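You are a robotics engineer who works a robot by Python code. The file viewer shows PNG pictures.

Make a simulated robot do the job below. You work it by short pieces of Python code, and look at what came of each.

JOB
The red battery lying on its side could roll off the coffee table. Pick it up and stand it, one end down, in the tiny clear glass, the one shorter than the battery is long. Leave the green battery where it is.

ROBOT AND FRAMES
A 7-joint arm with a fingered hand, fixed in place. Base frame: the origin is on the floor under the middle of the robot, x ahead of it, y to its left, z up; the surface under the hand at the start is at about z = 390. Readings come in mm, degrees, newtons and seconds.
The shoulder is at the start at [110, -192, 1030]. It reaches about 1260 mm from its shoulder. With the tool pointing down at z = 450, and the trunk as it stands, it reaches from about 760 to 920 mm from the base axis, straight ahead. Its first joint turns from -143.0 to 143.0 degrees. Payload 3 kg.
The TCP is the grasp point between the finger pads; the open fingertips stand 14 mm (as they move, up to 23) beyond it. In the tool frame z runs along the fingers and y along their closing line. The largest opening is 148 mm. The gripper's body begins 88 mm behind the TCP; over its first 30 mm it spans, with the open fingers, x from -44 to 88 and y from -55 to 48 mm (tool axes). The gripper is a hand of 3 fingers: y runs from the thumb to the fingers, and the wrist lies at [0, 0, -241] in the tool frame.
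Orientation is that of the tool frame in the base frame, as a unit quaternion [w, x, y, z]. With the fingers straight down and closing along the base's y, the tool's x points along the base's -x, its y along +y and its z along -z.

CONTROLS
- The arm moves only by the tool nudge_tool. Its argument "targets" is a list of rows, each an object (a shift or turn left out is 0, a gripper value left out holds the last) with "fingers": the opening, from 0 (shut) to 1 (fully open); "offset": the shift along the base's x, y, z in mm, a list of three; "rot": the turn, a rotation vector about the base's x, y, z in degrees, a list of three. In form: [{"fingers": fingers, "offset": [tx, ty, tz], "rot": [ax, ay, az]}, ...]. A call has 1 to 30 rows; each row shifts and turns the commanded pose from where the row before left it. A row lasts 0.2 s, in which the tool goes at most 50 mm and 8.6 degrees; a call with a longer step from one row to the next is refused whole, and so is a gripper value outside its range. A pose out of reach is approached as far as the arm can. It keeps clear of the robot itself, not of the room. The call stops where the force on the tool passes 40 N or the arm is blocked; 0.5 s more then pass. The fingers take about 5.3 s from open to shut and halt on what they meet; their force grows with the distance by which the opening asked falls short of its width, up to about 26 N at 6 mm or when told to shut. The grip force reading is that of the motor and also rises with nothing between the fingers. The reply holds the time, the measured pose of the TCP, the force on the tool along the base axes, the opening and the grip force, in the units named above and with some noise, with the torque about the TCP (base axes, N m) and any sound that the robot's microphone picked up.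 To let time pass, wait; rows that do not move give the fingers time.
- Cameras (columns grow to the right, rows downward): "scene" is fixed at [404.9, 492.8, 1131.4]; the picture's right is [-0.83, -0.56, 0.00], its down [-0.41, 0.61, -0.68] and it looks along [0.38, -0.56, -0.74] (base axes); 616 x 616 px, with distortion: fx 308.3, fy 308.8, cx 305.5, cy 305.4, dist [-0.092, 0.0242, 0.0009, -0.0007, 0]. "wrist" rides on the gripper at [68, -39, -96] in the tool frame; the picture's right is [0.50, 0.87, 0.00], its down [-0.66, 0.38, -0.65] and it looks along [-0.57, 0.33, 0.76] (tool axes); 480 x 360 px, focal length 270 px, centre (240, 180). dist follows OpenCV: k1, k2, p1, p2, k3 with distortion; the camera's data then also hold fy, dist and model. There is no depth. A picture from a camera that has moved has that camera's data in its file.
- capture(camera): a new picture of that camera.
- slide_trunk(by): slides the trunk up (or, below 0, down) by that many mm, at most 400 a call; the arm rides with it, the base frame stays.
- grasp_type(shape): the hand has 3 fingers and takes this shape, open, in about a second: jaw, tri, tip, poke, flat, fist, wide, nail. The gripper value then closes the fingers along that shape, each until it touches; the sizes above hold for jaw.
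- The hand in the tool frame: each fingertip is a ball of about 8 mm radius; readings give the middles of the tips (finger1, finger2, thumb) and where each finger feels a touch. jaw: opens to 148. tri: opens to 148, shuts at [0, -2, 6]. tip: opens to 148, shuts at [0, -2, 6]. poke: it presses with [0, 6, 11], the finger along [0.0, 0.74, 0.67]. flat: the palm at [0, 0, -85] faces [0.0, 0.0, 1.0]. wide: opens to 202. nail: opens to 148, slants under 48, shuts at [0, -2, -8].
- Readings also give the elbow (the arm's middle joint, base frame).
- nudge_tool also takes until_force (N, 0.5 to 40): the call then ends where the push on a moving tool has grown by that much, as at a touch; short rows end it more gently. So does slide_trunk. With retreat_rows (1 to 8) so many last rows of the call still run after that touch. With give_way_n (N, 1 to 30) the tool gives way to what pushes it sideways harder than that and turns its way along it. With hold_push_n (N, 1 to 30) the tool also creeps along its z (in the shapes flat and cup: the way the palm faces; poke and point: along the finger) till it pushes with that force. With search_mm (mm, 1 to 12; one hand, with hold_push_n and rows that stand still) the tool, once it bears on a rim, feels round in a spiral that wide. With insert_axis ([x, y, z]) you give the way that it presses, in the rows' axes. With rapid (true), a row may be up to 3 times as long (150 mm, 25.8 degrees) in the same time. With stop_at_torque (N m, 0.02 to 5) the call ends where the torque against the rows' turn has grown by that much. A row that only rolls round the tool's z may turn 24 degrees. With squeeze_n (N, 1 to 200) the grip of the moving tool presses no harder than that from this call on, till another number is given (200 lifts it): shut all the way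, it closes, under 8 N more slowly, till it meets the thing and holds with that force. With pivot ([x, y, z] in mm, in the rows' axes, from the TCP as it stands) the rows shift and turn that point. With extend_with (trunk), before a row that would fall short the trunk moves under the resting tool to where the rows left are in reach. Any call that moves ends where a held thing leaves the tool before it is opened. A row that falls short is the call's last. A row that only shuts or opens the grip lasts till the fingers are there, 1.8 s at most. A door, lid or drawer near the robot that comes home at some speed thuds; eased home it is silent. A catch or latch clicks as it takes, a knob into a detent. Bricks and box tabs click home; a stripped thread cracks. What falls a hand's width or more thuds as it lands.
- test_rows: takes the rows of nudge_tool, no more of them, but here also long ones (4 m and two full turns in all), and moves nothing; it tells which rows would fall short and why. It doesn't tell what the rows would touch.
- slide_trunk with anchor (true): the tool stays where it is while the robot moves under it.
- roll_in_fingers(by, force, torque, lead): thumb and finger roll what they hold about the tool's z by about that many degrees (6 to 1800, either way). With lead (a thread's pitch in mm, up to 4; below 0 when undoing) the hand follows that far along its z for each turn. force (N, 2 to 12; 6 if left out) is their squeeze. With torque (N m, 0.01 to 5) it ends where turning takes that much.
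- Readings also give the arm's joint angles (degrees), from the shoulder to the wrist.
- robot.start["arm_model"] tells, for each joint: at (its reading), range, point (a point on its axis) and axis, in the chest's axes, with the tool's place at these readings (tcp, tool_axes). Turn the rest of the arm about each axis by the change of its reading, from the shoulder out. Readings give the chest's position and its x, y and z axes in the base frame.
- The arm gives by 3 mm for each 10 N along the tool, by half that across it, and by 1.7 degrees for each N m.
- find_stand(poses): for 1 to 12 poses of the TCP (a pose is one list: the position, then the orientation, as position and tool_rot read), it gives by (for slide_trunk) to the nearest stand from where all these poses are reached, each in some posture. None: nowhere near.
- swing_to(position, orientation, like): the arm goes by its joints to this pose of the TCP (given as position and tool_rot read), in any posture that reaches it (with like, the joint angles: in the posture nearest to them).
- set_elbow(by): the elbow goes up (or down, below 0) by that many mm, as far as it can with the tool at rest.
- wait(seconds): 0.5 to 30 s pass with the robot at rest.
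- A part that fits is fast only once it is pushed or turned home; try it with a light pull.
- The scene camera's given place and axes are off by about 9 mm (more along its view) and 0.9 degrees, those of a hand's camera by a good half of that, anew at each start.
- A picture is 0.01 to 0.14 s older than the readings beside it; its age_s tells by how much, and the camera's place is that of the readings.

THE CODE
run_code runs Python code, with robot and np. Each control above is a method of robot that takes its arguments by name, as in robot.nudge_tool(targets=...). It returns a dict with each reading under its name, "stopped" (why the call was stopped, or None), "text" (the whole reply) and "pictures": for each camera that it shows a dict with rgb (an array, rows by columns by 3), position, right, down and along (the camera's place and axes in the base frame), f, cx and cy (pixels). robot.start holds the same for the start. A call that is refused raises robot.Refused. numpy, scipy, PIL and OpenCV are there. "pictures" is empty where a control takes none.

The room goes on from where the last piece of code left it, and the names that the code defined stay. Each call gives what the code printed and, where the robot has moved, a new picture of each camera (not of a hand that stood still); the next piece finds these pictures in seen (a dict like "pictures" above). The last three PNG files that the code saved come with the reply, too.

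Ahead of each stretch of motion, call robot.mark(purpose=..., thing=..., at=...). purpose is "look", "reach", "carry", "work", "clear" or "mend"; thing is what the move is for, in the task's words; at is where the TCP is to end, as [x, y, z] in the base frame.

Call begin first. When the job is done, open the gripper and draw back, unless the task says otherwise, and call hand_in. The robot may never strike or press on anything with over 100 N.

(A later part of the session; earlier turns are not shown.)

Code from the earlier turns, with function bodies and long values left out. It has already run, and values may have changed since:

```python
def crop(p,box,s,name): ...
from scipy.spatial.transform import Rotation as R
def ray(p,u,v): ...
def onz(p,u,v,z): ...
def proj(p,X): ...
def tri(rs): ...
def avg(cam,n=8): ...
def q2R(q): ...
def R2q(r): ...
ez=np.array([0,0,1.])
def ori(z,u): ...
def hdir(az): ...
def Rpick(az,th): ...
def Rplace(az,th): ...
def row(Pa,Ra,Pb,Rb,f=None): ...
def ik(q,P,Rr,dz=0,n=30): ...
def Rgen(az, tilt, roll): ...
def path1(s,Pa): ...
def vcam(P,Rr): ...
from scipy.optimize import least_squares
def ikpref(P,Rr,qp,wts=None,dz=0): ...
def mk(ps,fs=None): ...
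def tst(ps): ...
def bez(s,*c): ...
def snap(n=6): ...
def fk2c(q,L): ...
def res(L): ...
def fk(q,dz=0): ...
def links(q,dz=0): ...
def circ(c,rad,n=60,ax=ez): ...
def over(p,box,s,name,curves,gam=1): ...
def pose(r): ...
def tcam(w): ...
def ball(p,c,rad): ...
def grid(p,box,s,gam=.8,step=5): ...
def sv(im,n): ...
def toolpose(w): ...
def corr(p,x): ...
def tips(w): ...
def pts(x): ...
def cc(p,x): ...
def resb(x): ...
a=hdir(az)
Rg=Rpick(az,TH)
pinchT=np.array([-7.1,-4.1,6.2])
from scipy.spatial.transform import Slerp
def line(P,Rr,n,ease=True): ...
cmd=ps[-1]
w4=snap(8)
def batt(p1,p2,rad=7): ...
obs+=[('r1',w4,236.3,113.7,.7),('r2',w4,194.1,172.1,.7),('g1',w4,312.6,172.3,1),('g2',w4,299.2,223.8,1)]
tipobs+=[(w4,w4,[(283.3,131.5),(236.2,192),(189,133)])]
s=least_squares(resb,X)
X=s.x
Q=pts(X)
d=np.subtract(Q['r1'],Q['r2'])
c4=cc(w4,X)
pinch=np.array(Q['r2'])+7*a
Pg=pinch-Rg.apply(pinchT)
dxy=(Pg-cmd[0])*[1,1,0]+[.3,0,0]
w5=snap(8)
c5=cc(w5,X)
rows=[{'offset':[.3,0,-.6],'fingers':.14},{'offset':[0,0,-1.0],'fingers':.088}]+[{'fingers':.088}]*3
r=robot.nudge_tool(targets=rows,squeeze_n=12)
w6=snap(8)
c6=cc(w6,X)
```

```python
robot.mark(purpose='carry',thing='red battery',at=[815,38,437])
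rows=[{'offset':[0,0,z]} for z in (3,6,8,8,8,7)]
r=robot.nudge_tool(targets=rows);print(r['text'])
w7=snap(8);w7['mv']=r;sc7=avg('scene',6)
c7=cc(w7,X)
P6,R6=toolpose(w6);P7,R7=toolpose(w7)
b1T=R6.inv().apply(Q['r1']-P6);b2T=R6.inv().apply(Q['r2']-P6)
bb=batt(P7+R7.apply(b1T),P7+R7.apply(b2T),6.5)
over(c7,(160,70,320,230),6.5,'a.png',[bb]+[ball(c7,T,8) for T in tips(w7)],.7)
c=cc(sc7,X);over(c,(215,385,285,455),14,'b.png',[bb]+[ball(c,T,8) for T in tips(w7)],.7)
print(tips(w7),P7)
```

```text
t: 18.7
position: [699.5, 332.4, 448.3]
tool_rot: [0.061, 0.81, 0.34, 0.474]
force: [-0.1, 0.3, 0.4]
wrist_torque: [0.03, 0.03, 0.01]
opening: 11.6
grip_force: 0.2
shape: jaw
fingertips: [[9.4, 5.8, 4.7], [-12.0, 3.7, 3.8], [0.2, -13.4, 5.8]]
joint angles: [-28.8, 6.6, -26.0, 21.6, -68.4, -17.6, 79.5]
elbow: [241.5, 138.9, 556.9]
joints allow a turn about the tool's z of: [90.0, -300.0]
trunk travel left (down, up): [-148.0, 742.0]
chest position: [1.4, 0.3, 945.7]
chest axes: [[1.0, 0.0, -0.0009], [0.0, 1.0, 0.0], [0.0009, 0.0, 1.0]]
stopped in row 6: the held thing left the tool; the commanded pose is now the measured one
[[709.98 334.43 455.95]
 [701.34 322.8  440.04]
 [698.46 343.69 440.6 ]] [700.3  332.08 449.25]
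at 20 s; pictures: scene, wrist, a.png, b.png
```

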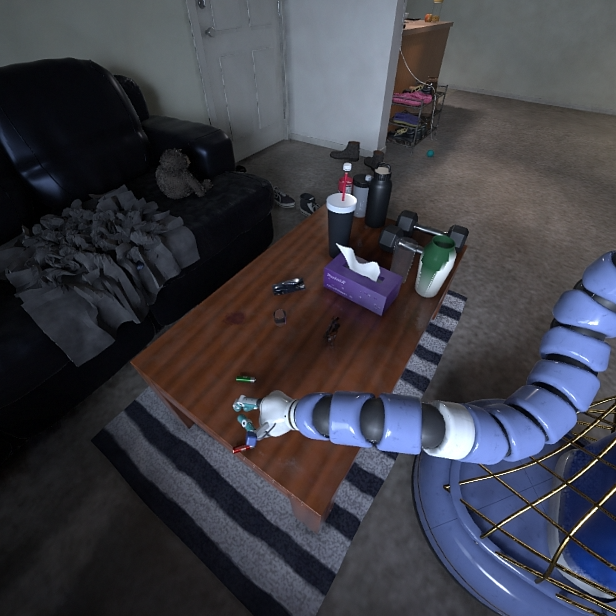

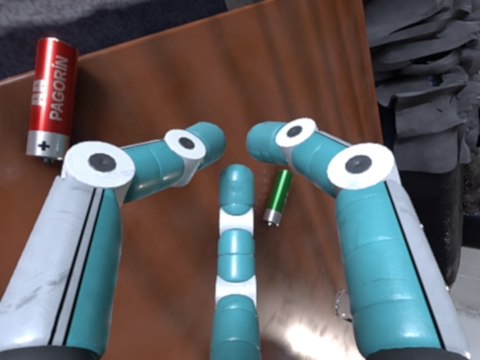

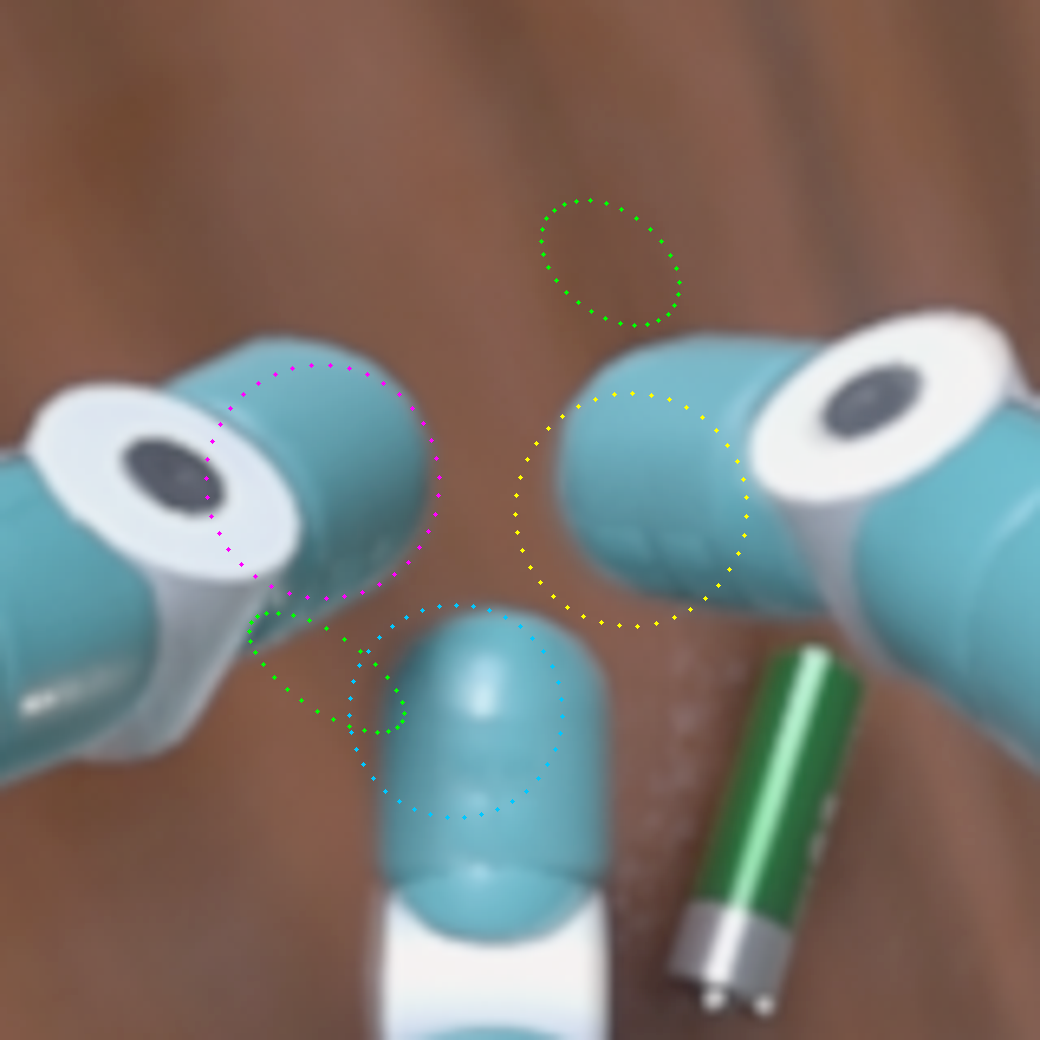

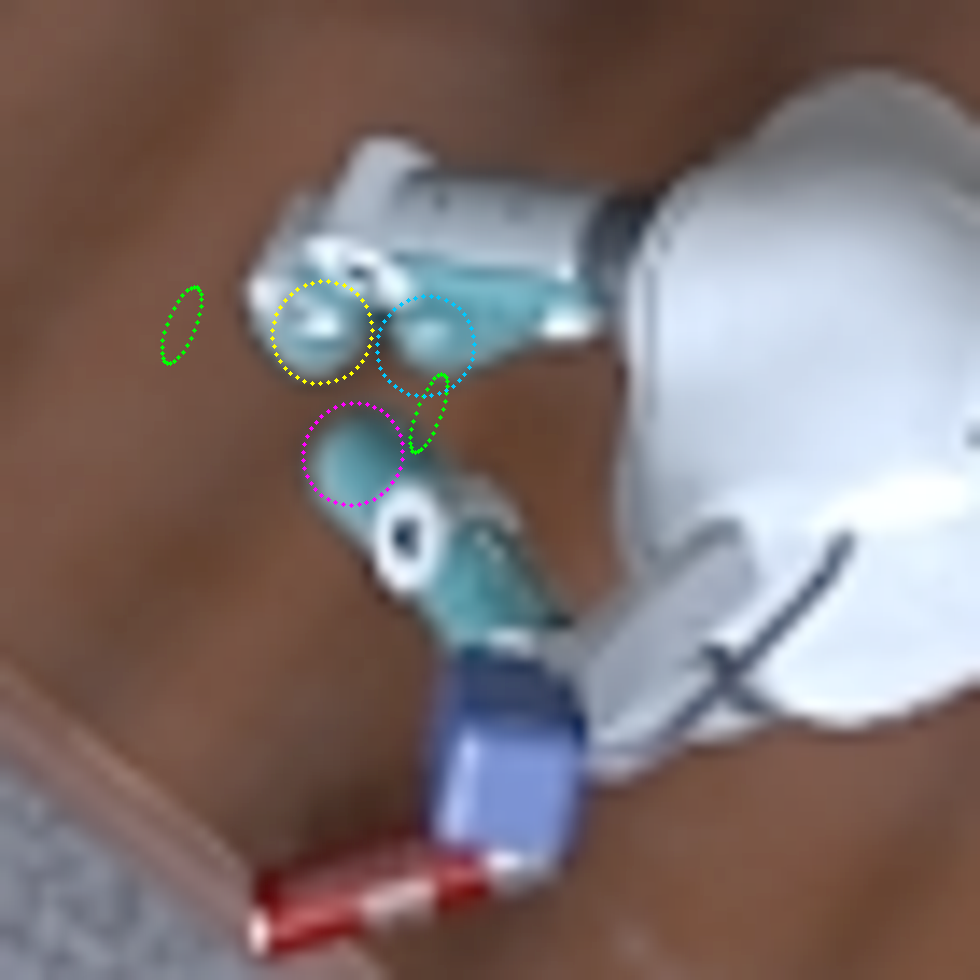

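```python
w8=snap(8);w8['mv']=r;sc8=avg('scene',6)
sv(grid(w8,(0,20,130,180),7),'a.png')
sv(grid(sc8,(215,425,275,475),18),'b.png')
c8=cc(w8,X);c=cc(sc8,X)
print(toolpose(w8)[0])
print(onz(c8,58,47,396.6),onz(c8,47,157,396.6),onz(c,233,450.5,396.6))
print('edge',[onz(c8,*uv,390) for uv in((0,81),(100,52),(200,19))])
```

```text
[700.41 332.11 449.33]
[680.11 402.81 396.6 ] [651.02 365.51 396.6 ] [675.78 403.02 396.6 ]
edge [array([655.32, 397.98, 390.  ]), array([699.52, 397.44, 390.  ]), array([773.85, 398.72, 390.  ])]
at 20 s; pictures: a.png, b.png
```

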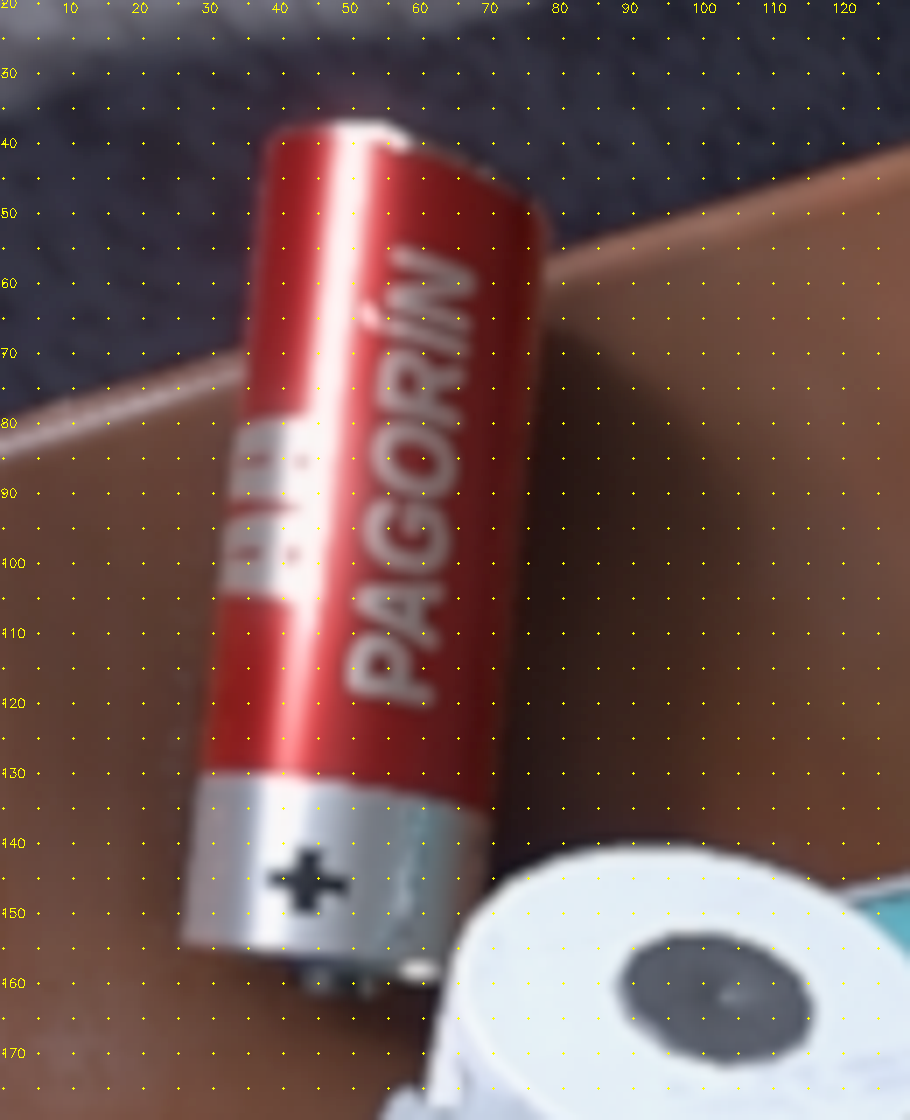

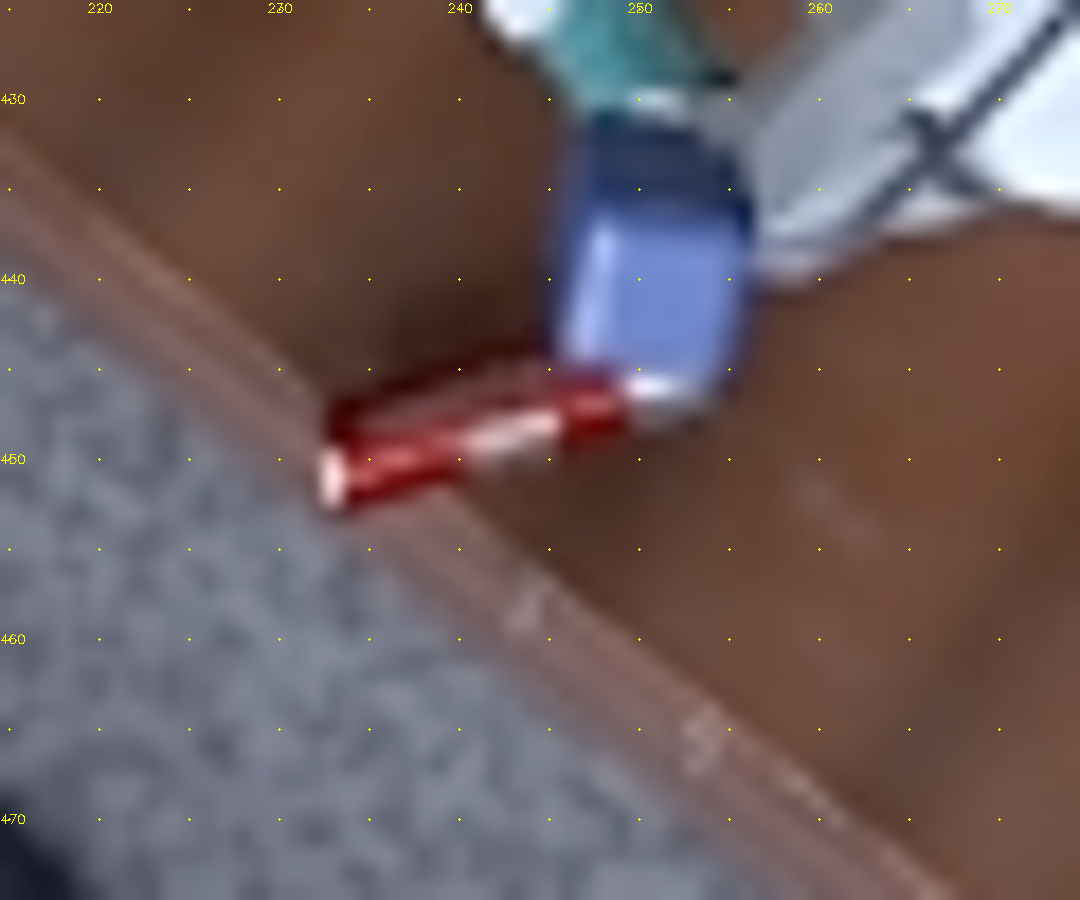

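```python
print(w6['mv']['pictures'].keys(), w7['mv']['pictures'].keys())
ims=[]
for w in (w5,w6,w7):
    pp=w['mv']['pictures']
    if 'wrist' in pp: ims.append(np.vstack([grid(pp['wrist'],(130,60,290,220),3,step=10),grid(pp['scene'],(220,395,280,455),8,gam=.65)]))
if ims: sv(np.hstack(ims),'a.png')
sv(np.hstack([grid(w5,(190,95,275,200),8,gam=.6),grid(w6,(190,95,275,200),8,gam=.6)]),'b.png')
if 'wrist' in w7['mv']['pictures']: crop(w7['mv']['pictures']['wrist'],(0,0,480,360),2,'c.png')
```

```text
dict_keys([]) dict_keys([])
at 20 s; pictures: b.png
```

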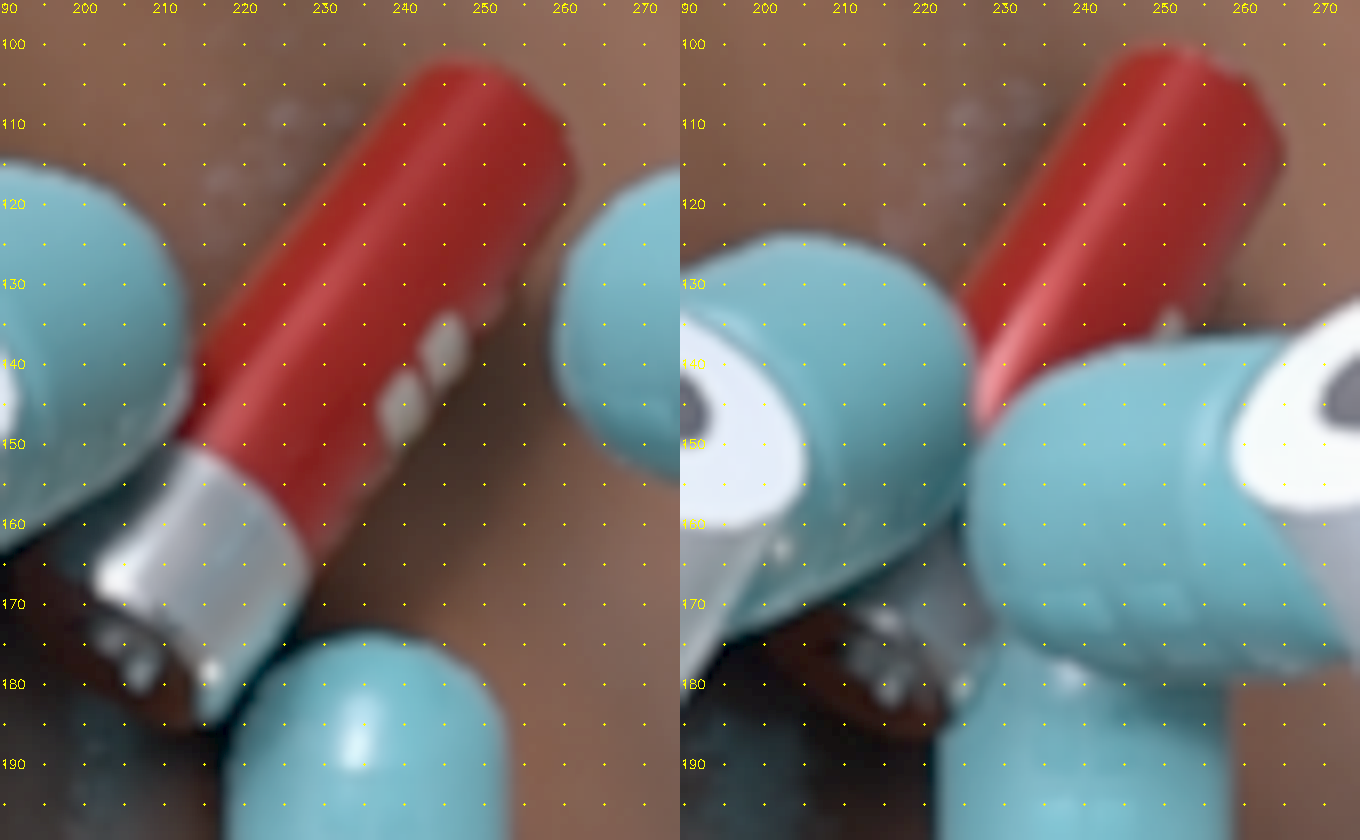

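```python
n=np.cross(ez,a)
def onplane(c,uv,p0,nn):
    o,d=ray(c,*uv);return o+d*((p0-o)@nn)/(d@nn)
p5=onz(c5,205.5,176.5,396.6); print(p5)
for da in (-1,0,1):
    p6=onplane(c6,(214.5,178.2),p5+da*a,a);print(da,(p6-p5)@n,(p6-p5)[2])
Pn,Rn=toolpose(w8);cmd=(Pn,Rn);qn=np.array(r['joint angles'])
def Rxz(x,z):
    x=np.array(x,float);z=np.array(z,float);return R.from_matrix(np.c_[x,np.cross(z,x),z])
a2=hdir(52);Bc=np.array([665.5,384,396.6])
for nm,Rr in (('x=-a',Rxz(-a2,-ez)),('x=+a',Rxz(a2,-ez)),('f1 behind',ori(-ez,-a2))):
    q,e=ikpref(Bc,Rr,np.array([-45,15,0,15,0,-33,0.]));l=links(q)[:-3];print(nm,q.round(),round(e),l[l[:,2].argmin()].round(),(Rr*Rn.inv()).magnitude()*57.3)
    print(tst([cmd,(Bc+[0,0,55],Rr),(Bc,Rr)]))
for azp in (-20,0,17,35):
  for sg in (1,-1):
    Rr=Rxz(sg*ez,hdir(azp));q,e=ikpref(np.array([823,40,450.]),Rr,np.array([-20,10,0,10,0,5,80.*sg]));l=links(q)[:-1];print(azp,sg,q.round(),round(e),l[6:].round().tolist())
```

```text
[689.07 330.46 396.6 ]
-1 -0.9920395380649863 6.328125096921326
0 -2.2354884732397395 4.514550166808647
1 -3.4789374084144624 2.7009752366959674
x=-a [-46.  22.  -0.  10.  -0. -35. -96.] 0 [426. 137. 686.] 174.26855826619501
would fall short: row 1, 2 (row 1: joint 7 at its end (1 is at the shoulder); short by 36.0 mm and 101.0 degrees; another posture of the arm reaches the last pose; with extend_with the robot looks for a place from which the rows are in reach)
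x=+a [-46.  22.   0.  10.   0. -35.  84.] 0 [426. 137. 686.] 57.35878871807038
every row is in reach
f1 behind [ -46.   22.   -0.   10.   -0.  -35. -126.] 0 [426. 137. 686.] 148.0306959250129
would fall short: row 1, 2 (row 1: joint 7 at its end (1 is at the shoulder); short by 29.0 mm and 69.0 degrees; another posture of the arm reaches the last pose; with extend_with the robot looks for a place from which the rows are in reach)
-20 1 [-24.   6. -12.  18.  68.  17.  -1.] 0 [[173.0, -111.0, 569.0], [202.0, -65.0, 510.0], [250.0, -15.0, 467.0], [311.0, 32.0, 445.0], [380.0, 73.0, 447.0], [439.0, 108.0, 448.0], [516.0, 127.0, 449.0], [595.0, 123.0, 450.0]]
-20 -1 [  -6.    5.  -22.   16.   41.   15. -172.] 0 [[165.0, -101.0, 583.0], [194.0, -43.0, 534.0], [241.0, 10.0, 497.0], [304.0, 56.0, 473.0], [376.0, 88.0, 465.0], [438.0, 117.0, 458.0], [516.0, 130.0, 453.0], [595.0, 123.0, 450.0]]
0 1 [ -1.   1. -22.  21.  24.   2.  22.] 0 [[118.0, -107.0, 576.0], [148.0, -54.0, 524.0], [202.0, -11.0, 483.0], [274.0, 17.0, 459.0], [354.0, 25.0, 456.0], [422.0, 32.0, 453.0], [501.0, 37.0, 451.0], [580.0, 40.0, 450.0]]
0 -1 [  -1.    1.  -22.   21.   23.    2. -157.] 0 [[118.0, -107.0, 576.0], [148.0, -54.0, 524.0], [202.0, -10.0, 483.0], [274.0, 17.0, 460.0], [354.0, 25.0, 456.0], [422.0, 32.0, 453.0], [501.0, 37.0, 451.0], [580.0, 40.0, 450.0]]
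17 1 [-17.   2.  -1.  24.  -2.  -3.  90.] 0 [[129.0, -179.0, 549.0], [165.0, -165.0, 478.0], [226.0, -144.0, 429.0], [300.0, -120.0, 410.0], [375.0, -97.0, 424.0], [440.0, -77.0, 436.0], [515.0, -54.0, 445.0], [591.0, -31.0, 450.0]]
17 -1 [-17.   2.  -1.  24.  -3.  -3. -89.] 0 [[129.0, -180.0, 549.0], [165.0, -166.0, 478.0], [226.0, -145.0, 429.0], [300.0, -121.0, 410.0], [375.0, -97.0, 424.0], [440.0, -77.0, 436.0], [515.0, -54.0, 445.0], [591.0, -31.0, 450.0]]
35 1 [-35.   1.  22.  21. -18.   2. 152.] 0 [[164.0, -253.0, 576.0], [219.0, -278.0, 524.0], [289.0, -281.0, 483.0], [363.0, -260.0, 459.0], [432.0, -220.0, 456.0], [491.0, -185.0, 453.0], [558.0, -143.0, 451.0], [624.0, -99.0, 450.0]]
35 -1 [-35.   1.  22.  21. -19.   2. -27.] 0 [[163.0, -253.0, 576.0], [219.0, -278.0, 523.0], [289.0, -281.0, 483.0], [363.0, -260.0, 459.0], [432.0, -220.0, 456.0], [491.0, -185.0, 453.0], [558.0, -143.0, 451.0], [624.0, -99.0, 450.0]]
at 20 s; pictures: scene, wrist
```

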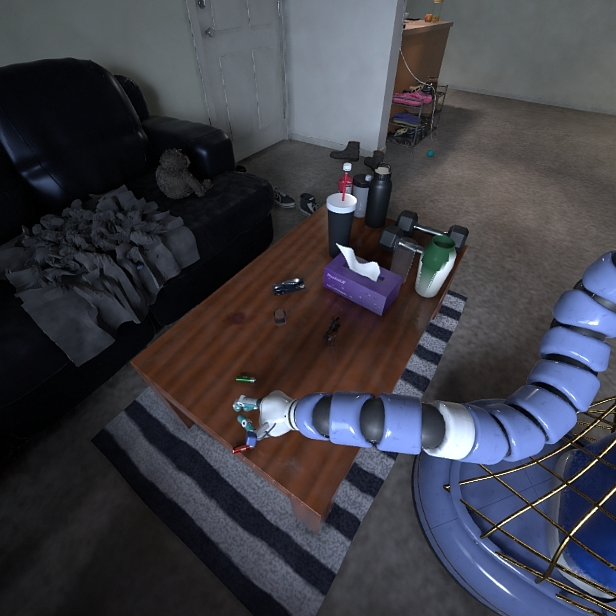

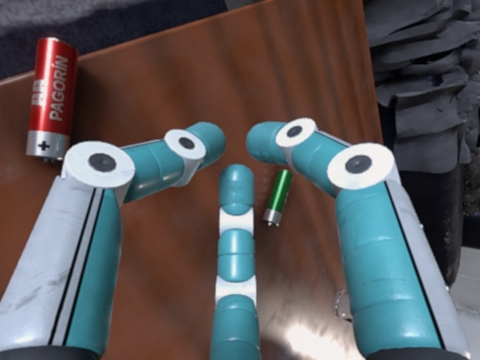

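```python
def hull(c,p1,p2,rad):
    d=np.subtract(p2,p1);d=d/np.linalg.norm(d)
    uv=np.array([proj(c,x) for x in circ(p1,rad,48,d)+circ(p2,rad,48,d)])
    from scipy.spatial import ConvexHull
    return ConvexHull(uv).equations
def sd(c,p1,p2,rad,uvs):
    E=hull(c,p1,p2,rad);return (np.array(uvs,float)@E[:,:2].T+E[:,2]).max(1)
e8=[(37.5,43),(35,70),(31.5,100),(28.3,130),(26.2,152),(35,155.3),(78.3,55),(75.5,85),(72.5,110),(69.7,134),(46,37),(55,37.5),(65,41.5),(75,47.5)]
e5=[(214.5,137),(228,120),(240,105),(247,102),(254,104),(260,110.5),(261.5,117),(252,132),(236,154),(222,175),(216,185),(197,169),(199,163)]
def rf(x):
    L,rad=x[:2];z=390+rad
    p=np.array([x[2],x[3],z]);q=np.array([x[5],x[6],z])
    return np.r_[sd(c8,p,p-L*hdir(x[4]),rad,e8),sd(c5,q,q-L*hdir(x[7]),rad,e5)]
s=least_squares(rf,[47,6.7,680,402,52,736,342,15.6]);print(s.x,s.fun.round(1))
BL,BR=s.x[:2];E1=np.array([s.x[2],s.x[3],390+BR]);a2=hdir(s.x[4]);n2=np.cross(ez,a2)
Rg2=R.from_rotvec(-6*a2,degrees=True)*ori(-ez,a2)
pinchT=np.array([-7.3,-4.2,5.5])
Pg2=E1-7.5*a2+[0,0,1]-Rg2.apply(pinchT);print(Pg2)
Pp=Pg2+[0,0,24]
sl=Slerp([0,1],R.concatenate([cmd[1],Rg2]))
ps=[(bez(u,cmd[0],(cmd[0]+Pp)/2+[0,15,25],Pp),sl(u)) for u in np.linspace(0,1,13)]
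print(tst(ps+[(Pg2,Rg2),(Pg2+[0,-110,4],ori(-ez,a2)),(Pg2+[0,-130,60],ori(-ez,a2))]))
q=qn.copy()
for P,Rr in ps:
    q,e=ikpref(P,Rr,q,wts=np.ones(7));l=links(q)[:-3];print(P.round(),q.round(),round(e),l[l[:,2].argmin()].round())
v=vcam(Pp,Rg2);v=corr(v,X[:6]);print(proj(v,E1),proj(v,E1-BL*a2))
```

```text
[ 46.54   6.98 680.45 402.87  51.71 734.6  343.55  15.67] [ 0.8  0.3  0.5  0.4  0.1  1.4  0.7  1.1  0.7  0.4  0.1  1.   0.3  0.
  1.1  0.3 -0.4 -1.  -0.6 -0.8 -0.4 -0.3 -1.6 -1.7  0.7 -2.7 -1.9]
[680.56 403.96 403.44]
every row is in reach
[700. 332. 449.] [-29.   7. -26.  22. -68. -18.  79.] 0 [188.  82. 552.]
[699. 340. 451.] [-27.   7. -27.  21. -67. -20.  74.] 0 [200.  90. 565.]
[697. 348. 453.] [-26.   8. -28.  21. -65. -21.  70.] 0 [215.  97. 578.]
[695. 356. 453.] [-24.   9. -28.  20. -64. -23.  67.] 0 [233. 102. 591.]
[694. 363. 453.] [-22.  10. -29.  19. -62. -25.  65.] 0 [253. 105. 603.]
[692. 369. 452.] [-20.  12. -29.  18. -59. -27.  64.] 0 [275. 107. 617.]
[690. 376. 451.] [-17.  13. -29.  16. -56. -29.  63.] 0 [264.  35. 631.]
[689. 381. 449.] [-15.  15. -29.  15. -52. -30.  64.] 0 [293.  34. 646.]
[687. 387. 446.] [-14.  17. -28.  13. -45. -31.  66.] 0 [324.  32. 665.]
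[686. 392. 442.] [-14.  19. -26.  10. -36. -32.  67.] 0 [393. 104. 687.]
[684. 396. 438.] [-16.  22. -23.   8. -27. -32.  68.] 0 [422. 109. 713.]
[682. 400. 433.] [-21.  25. -19.   5. -17. -31.  67.] 0 [445. 123. 745.]
[681. 404. 427.] [-32.  27. -11.   2.  -9. -30.  63.] 0 [589. 339. 777.]
[230.41 127.6 ] [161.94 163.21]
at 20 s; pictures: scene, wrist
```

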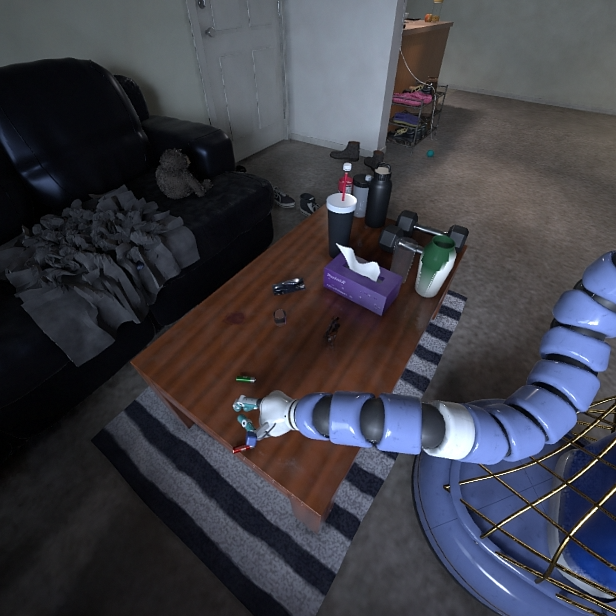

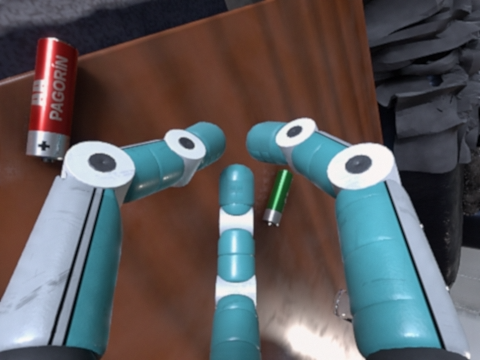

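```python
robot.mark(purpose='mend',thing='red battery',at=[float(x) for x in Pg2.round()])
r=robot.nudge_tool(targets=mk(ps,[.24]*12));print(r['text']);cmd=ps[-1]
w9=snap(10);w9['mv']=r;sc9=avg('scene',6)
c9=cc(w9,X);bb=batt(E1,E1-BL*a2,BR)
over(c9,(130,70,310,230),6.5,'a.png',[bb]+[ball(c9,T,8) for T in tips(w9)],.7)
c=cc(sc9,X);over(c,(200,415,270,485),14,'b.png',[bb]+[ball(c,T,8) for T in tips(w9)],.7)
P9,R9=toolpose(w9);print(tips(w9),P9,cmd[0],(R9*cmd[1].inv()).as_rotvec(degrees=True))
```

```text
t: 22.9
position: [678.1, 404.1, 427.7]
tool_rot: [0.052, 0.755, 0.654, 0.008]
force: [-0.4, -0.1, -0.1]
wrist_torque: [-0.03, -0.03, 0.02]
opening: 34.6
grip_force: 0.1
shape: jaw
fingertips: [[21.4, 13.5, 5.6], [-22.1, 12.8, 5.6], [-0.1, -25.1, 6.4]]
joint angles: [-32.7, 27.3, -11.1, 1.8, -9.3, -30.0, 62.9]
elbow: [501.3, 215.1, 779.8]
joints allow a turn about the tool's z of: [120.0, -230.0]
trunk travel left (down, up): [-148.0, 742.0]
chest position: [1.5, -0.6, 946.2]
chest axes: [[1.0, -0.0002, -0.0018], [0.0002, 1.0, -0.0004], [0.0018, 0.0004, 1.0]]
[[695.81 422.51 422.04]
 [688.75 379.65 424.44]
 [654.68 406.66 418.94]] [678.91 403.67 427.59] [680.56 403.96 427.44] [-0.26 -0.01 -0.  ]
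at 23 s; pictures: scene, wrist, a.png, b.png
```

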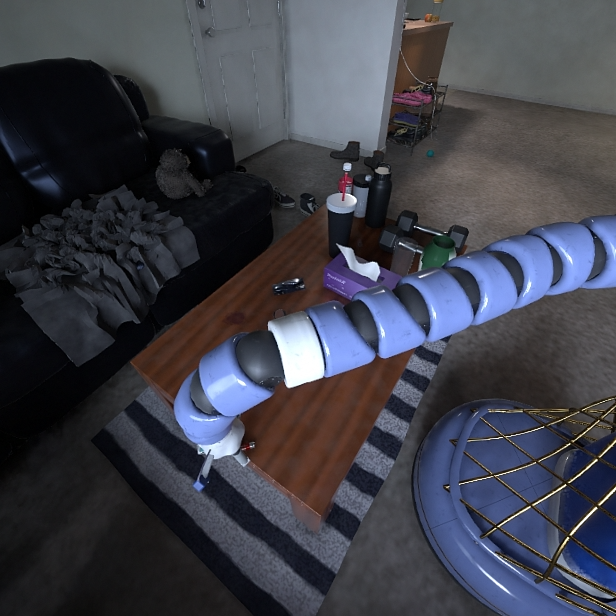

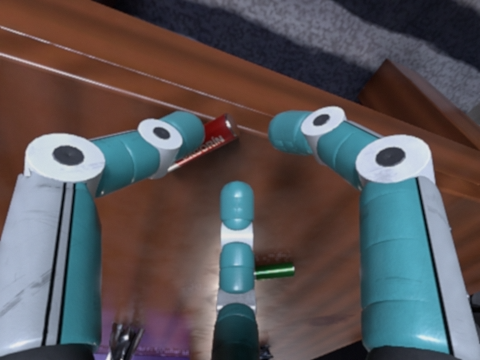

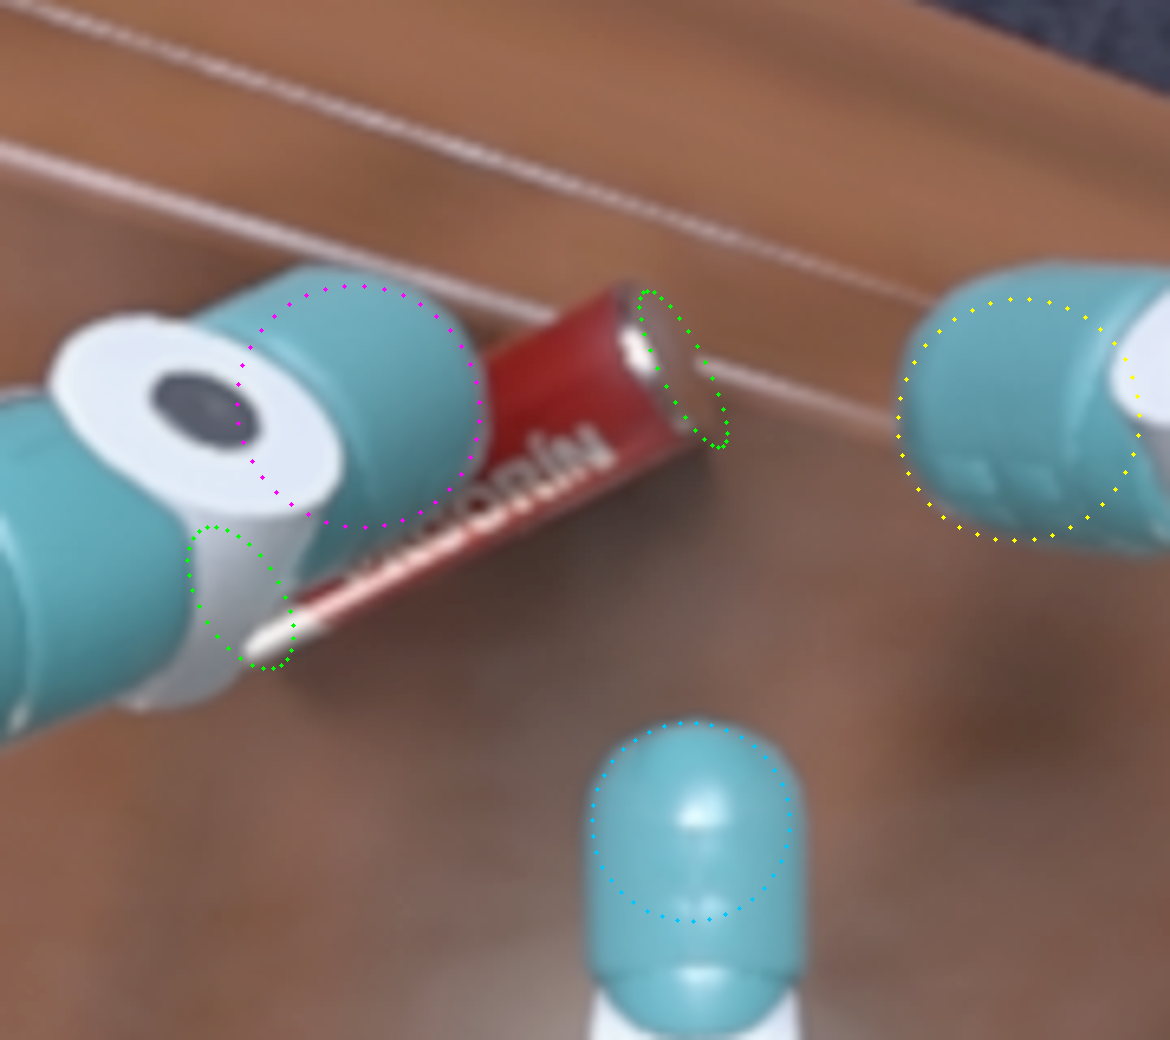

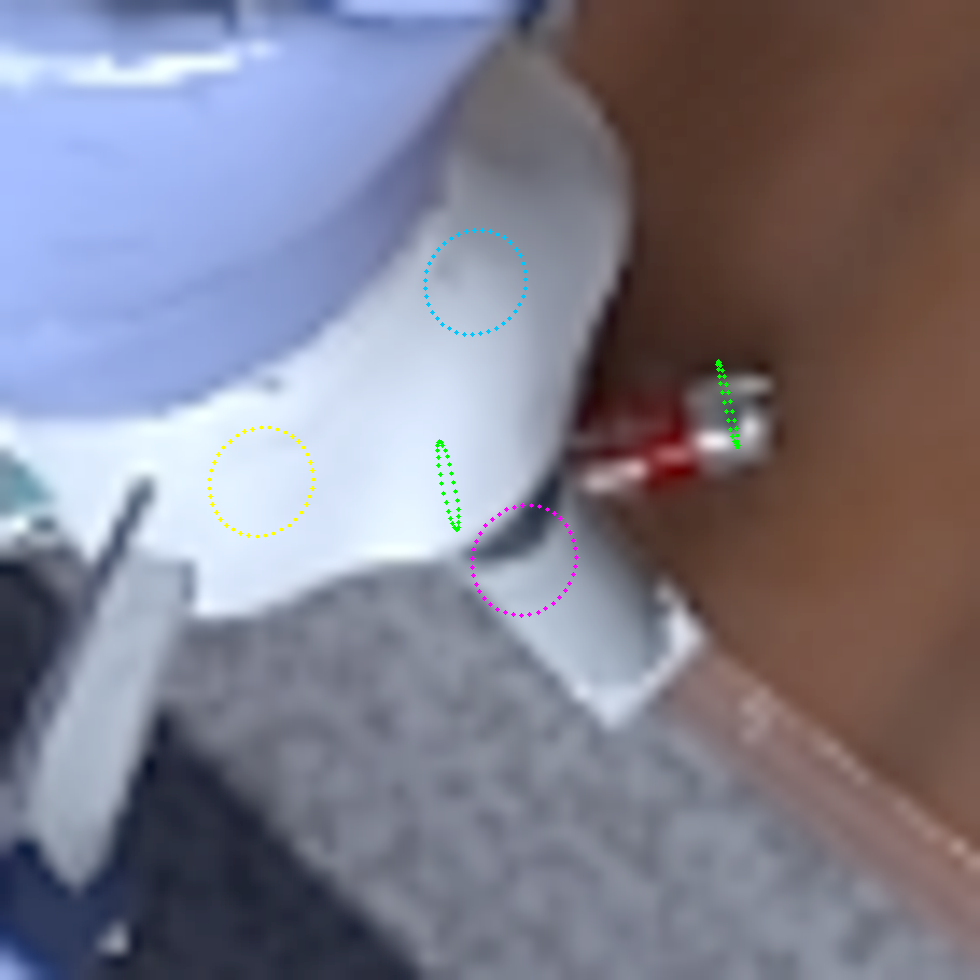

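```python
E1n=onz(c9,231.3,125.2,397);print(E1n,E1,'edge',onz(c9,130,92.5,389),onz(c9,265,133,389))
E1=.75*E1n+.25*E1
Pg2=E1-7.5*a2+[0,0,.5]-R9.apply(pinchT);d=Pg2-P9;print(d)
rows=[{'offset':[d[0],d[1],-6]},{'offset':[0,0,-5],'fingers':.2},{'offset':[0,0,-5]},{'offset':[0,0,-3]},{'offset':[0,0,-1.5]}]+[{'offset':[0,0,-.8]}]*8
r=robot.nudge_tool(targets=rows,until_force=2.2);print(r['text'])
w10=snap(10);w10['mv']=r
c10=cc(w10,X);bb=batt(E1,E1-BL*a2,BR)
over(c10,(130,70,310,230),6.5,'a.png',[bb]+[ball(c10,T,8) for T in tips(w10)],.7)
P10,R10=toolpose(w10);print(tips(w10),P10);print((tips(w10)-E1)@np.c_[a2,n2,ez])
```

```text
[678.42 402.94 397.  ] [680.45 402.87 396.98] edge [626.05 399.02 389.  ] [700.97 399.38 389.  ]
[  0.13   0.37 -24.65]
t: 26.0
position: [679.1, 403.4, 404.5]
tool_rot: [0.052, 0.755, 0.654, 0.007]
force: [-0.8, -0.2, -0.2]
wrist_torque: [0.0, 0.04, 0.0]
opening: 31.1
grip_force: 0.0
shape: jaw
fingertips: [[20.5, 11.7, 5.4], [-20.0, 11.7, 5.6], [-0.4, -22.0, 6.4]]
joint angles: [-37.4, 27.3, -7.8, 0.8, -8.4, -28.5, 61.7]
elbow: [499.2, 227.6, 771.3]
joints allow a turn about the tool's z of: [110.0, -230.0]
trunk travel left (down, up): [-148.0, 742.0]
chest position: [1.4, -0.5, 946.2]
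chest axes: [[1.0, 0.0, -0.0017], [0.0, 1.0, -0.0004], [0.0017, 0.0004, 1.0]]
stopped in row 13: the force on the tool changed by as much as was asked; the commanded pose now lies on the row's line, as far along as the tool got
[[692.37 421.76 397.75]
 [686.53 381.74 399.89]
 [656.2  405.73 394.85]] [677.42 403.52 403.22]
[[ 23.12   1.12   0.75]
 [-11.92 -19.09   2.9 ]
 [-11.88  19.57  -2.15]]
at 26 s; pictures: scene, wrist, a.png
```

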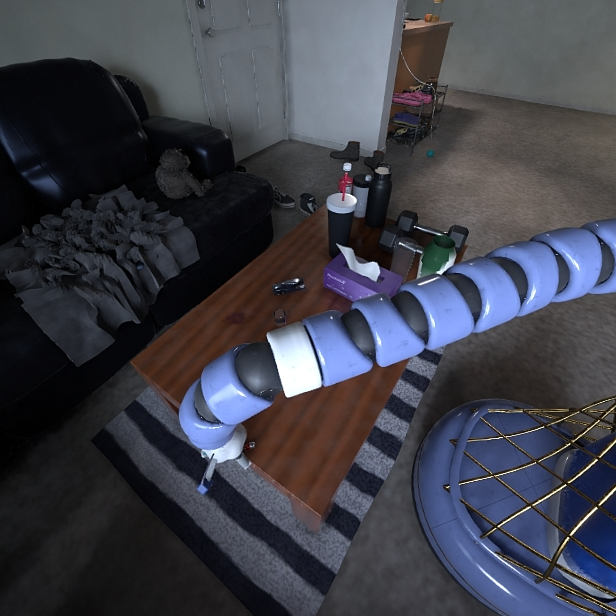

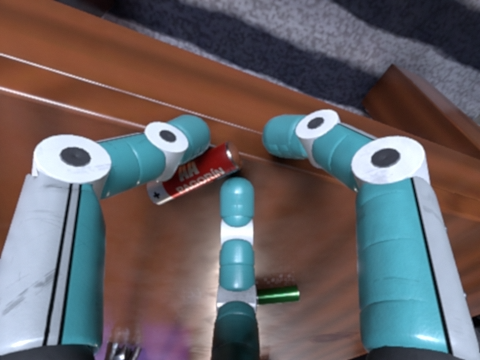

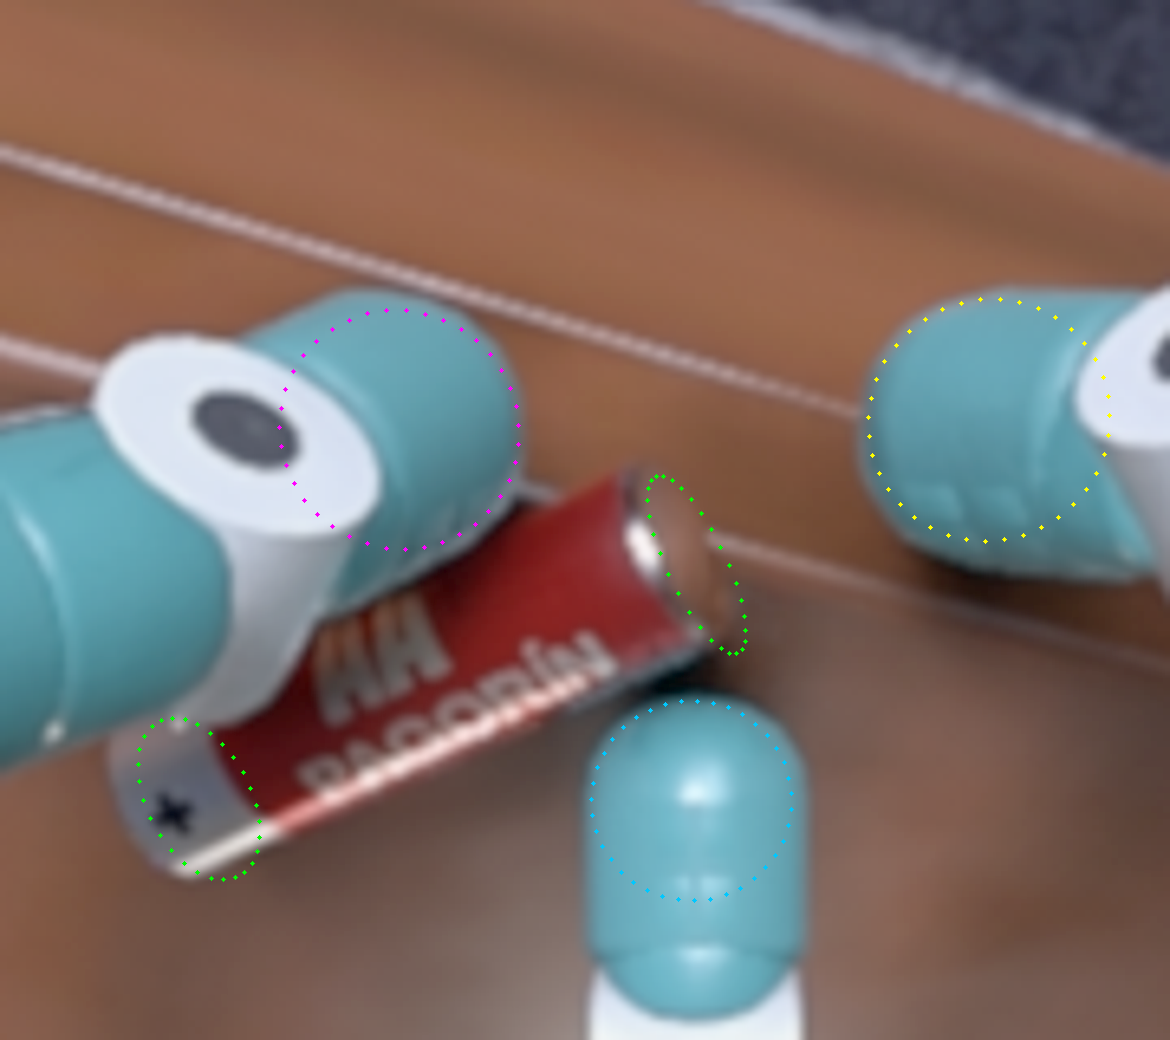

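```python
o=-.4*a2+.6*n2
rows=[{'offset':[o[0],o[1],0],'fingers':.14},{'fingers':.103}]+[{'fingers':.103}]*2
r=robot.nudge_tool(targets=rows,squeeze_n=3);print(r['text'])
w11=snap(8);w11['mv']=r
c11=cc(w11,X)
over(c11,(130,70,310,230),6.5,'a.png',[bb]+[ball(c11,T,8) for T in tips(w11)],.7)
print((tips(w11)-E1)@np.c_[a2,n2,ez],toolpose(w11)[0])
```

```text
t: 27.7
position: [677.9, 404.7, 402.6]
tool_rot: [0.052, 0.755, 0.654, 0.008]
force: [-0.1, 1.1, 0.1]
mean force: [0.15, -0.15, 0.03]
wrist_torque: [-0.02, -0.02, -0.02]
opening: 20.5
grip_force: 3.0
shape: jaw
fingertips: [[12.2, 7.1, 4.1], [-12.9, 8.2, 4.6], [0.1, -16.3, 5.0]]
touch: [-, [-10.1, 3.0, 4.9], [-3.1, -10.1, 5.2]]
joint angles: [-37.4, 27.2, -7.9, 0.8, -8.4, -28.6, 61.8]
elbow: [499.2, 227.6, 771.3]
joints allow a turn about the tool's z of: [110.0, -230.0]
trunk travel left (down, up): [-148.0, 742.0]
chest position: [1.4, -0.5, 946.2]
chest axes: [[1.0, 0.0, -0.0017], [0.0, 1.0, -0.0004], [0.0017, 0.0004, 1.0]]
[[ 14.68   0.89   2.27]
 [ -6.5  -12.6    3.29]
 [ -7.52  14.92  -0.04]] [678.21 404.22 403.4 ]
at 28 s; pictures: scene, wrist, a.png
```

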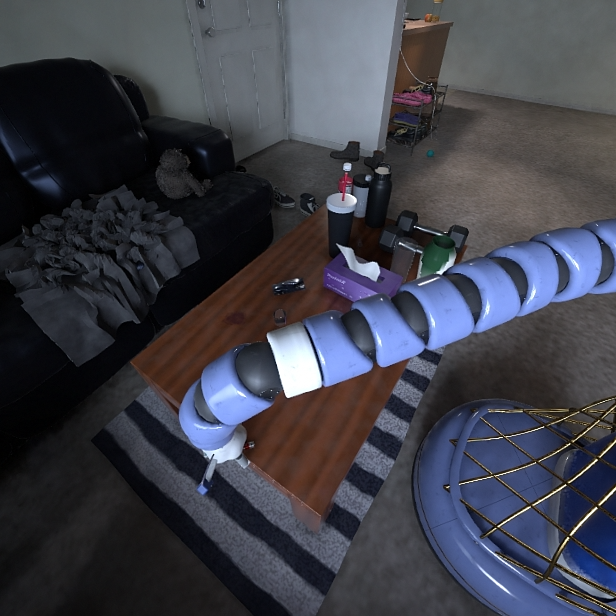

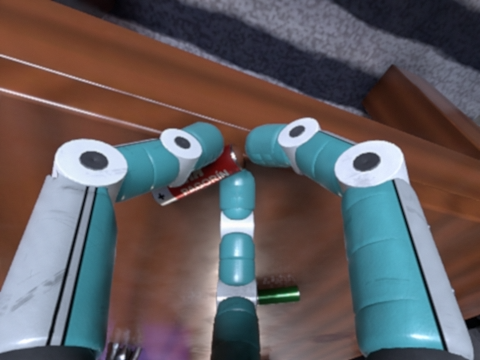

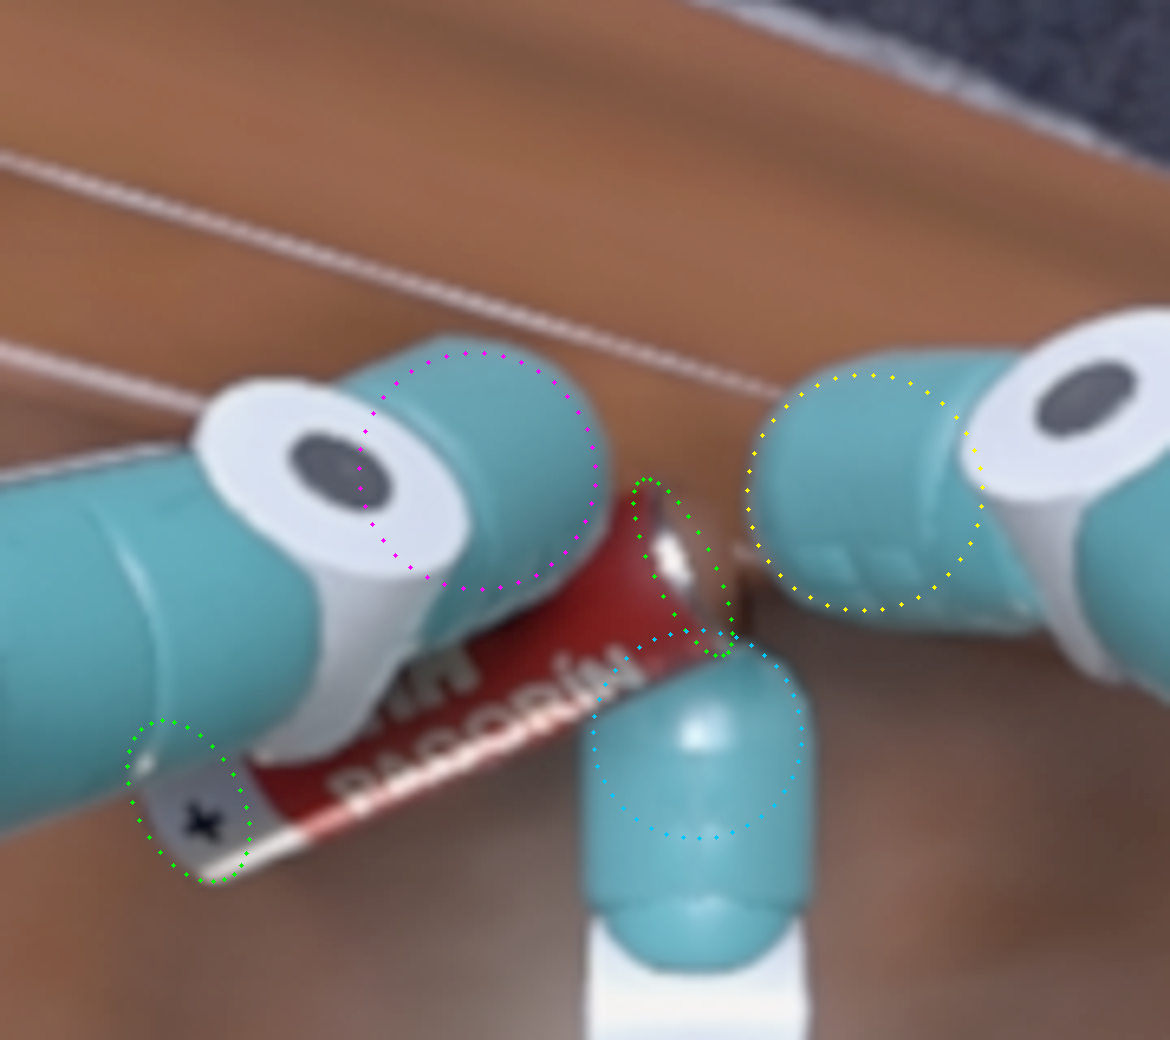

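```python
robot.mark(purpose='carry',thing='red battery',at=[823,40,440])
ro=[float(x) for x in 3*a2]
rows=[{'offset':[0,0,2.5],'rot':ro},{'offset':[0,0,3],'rot':ro}]+[{'offset':[.12*y,-y,.8]} for y in (3,7,11,14,15,15,15,13,10,7)]
print(robot.test_rows(targets=rows)['text'])
r=robot.nudge_tool(targets=rows);print(r['text'])
w12=snap(8);w12['mv']=r;sc12=avg('scene',6)
sv(np.hstack([grid(w11,(130,80,290,230),4.5,step=10),grid(w12,(130,80,290,230),4.5,step=10)]),'a.png')
print(tips(w12),toolpose(w12)[0])
```

```text
every row is in reach
fingertips at the last pose, as now bent (base frame): [[700.0, 305.0, 413.0], [697.0, 280.0, 412.0], [675.0, 296.0, 412.0]]
t: 30.7
position: [692.4, 293.9, 416.4]
tool_rot: [0.0, 0.756, 0.655, -0.001]
force: [-0.1, 0.9, 0.4]
wrist_torque: [-0.03, -0.02, 0.02]
opening: 20.4
grip_force: 3.0
shape: jaw
fingertips: [[12.2, 7.1, 4.1], [-12.9, 8.2, 4.6], [0.1, -16.3, 5.0]]
touch: [-, [-10.2, 2.4, 4.9], [-3.2, -9.9, 4.9]]
joint angles: [1.4, 22.5, -28.0, 5.6, -18.9, -32.9, 57.8]
elbow: [520.7, 95.9, 734.0]
joints allow a turn about the tool's z of: [120.0, -230.0]
trunk travel left (down, up): [-148.0, 742.0]
chest position: [1.0, -0.2, 946.5]
chest axes: [[1.0, -0.0001, -0.0019], [0.0001, 1.0, 0.0001], [0.0019, -0.0001, 1.0]]
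[[700.58 305.76 412.64]
 [698.11 280.76 412.15]
 [675.7  297.1  411.73]] [691.82 294.69 416.74]
at 31 s; pictures: scene, wrist, a.png
```

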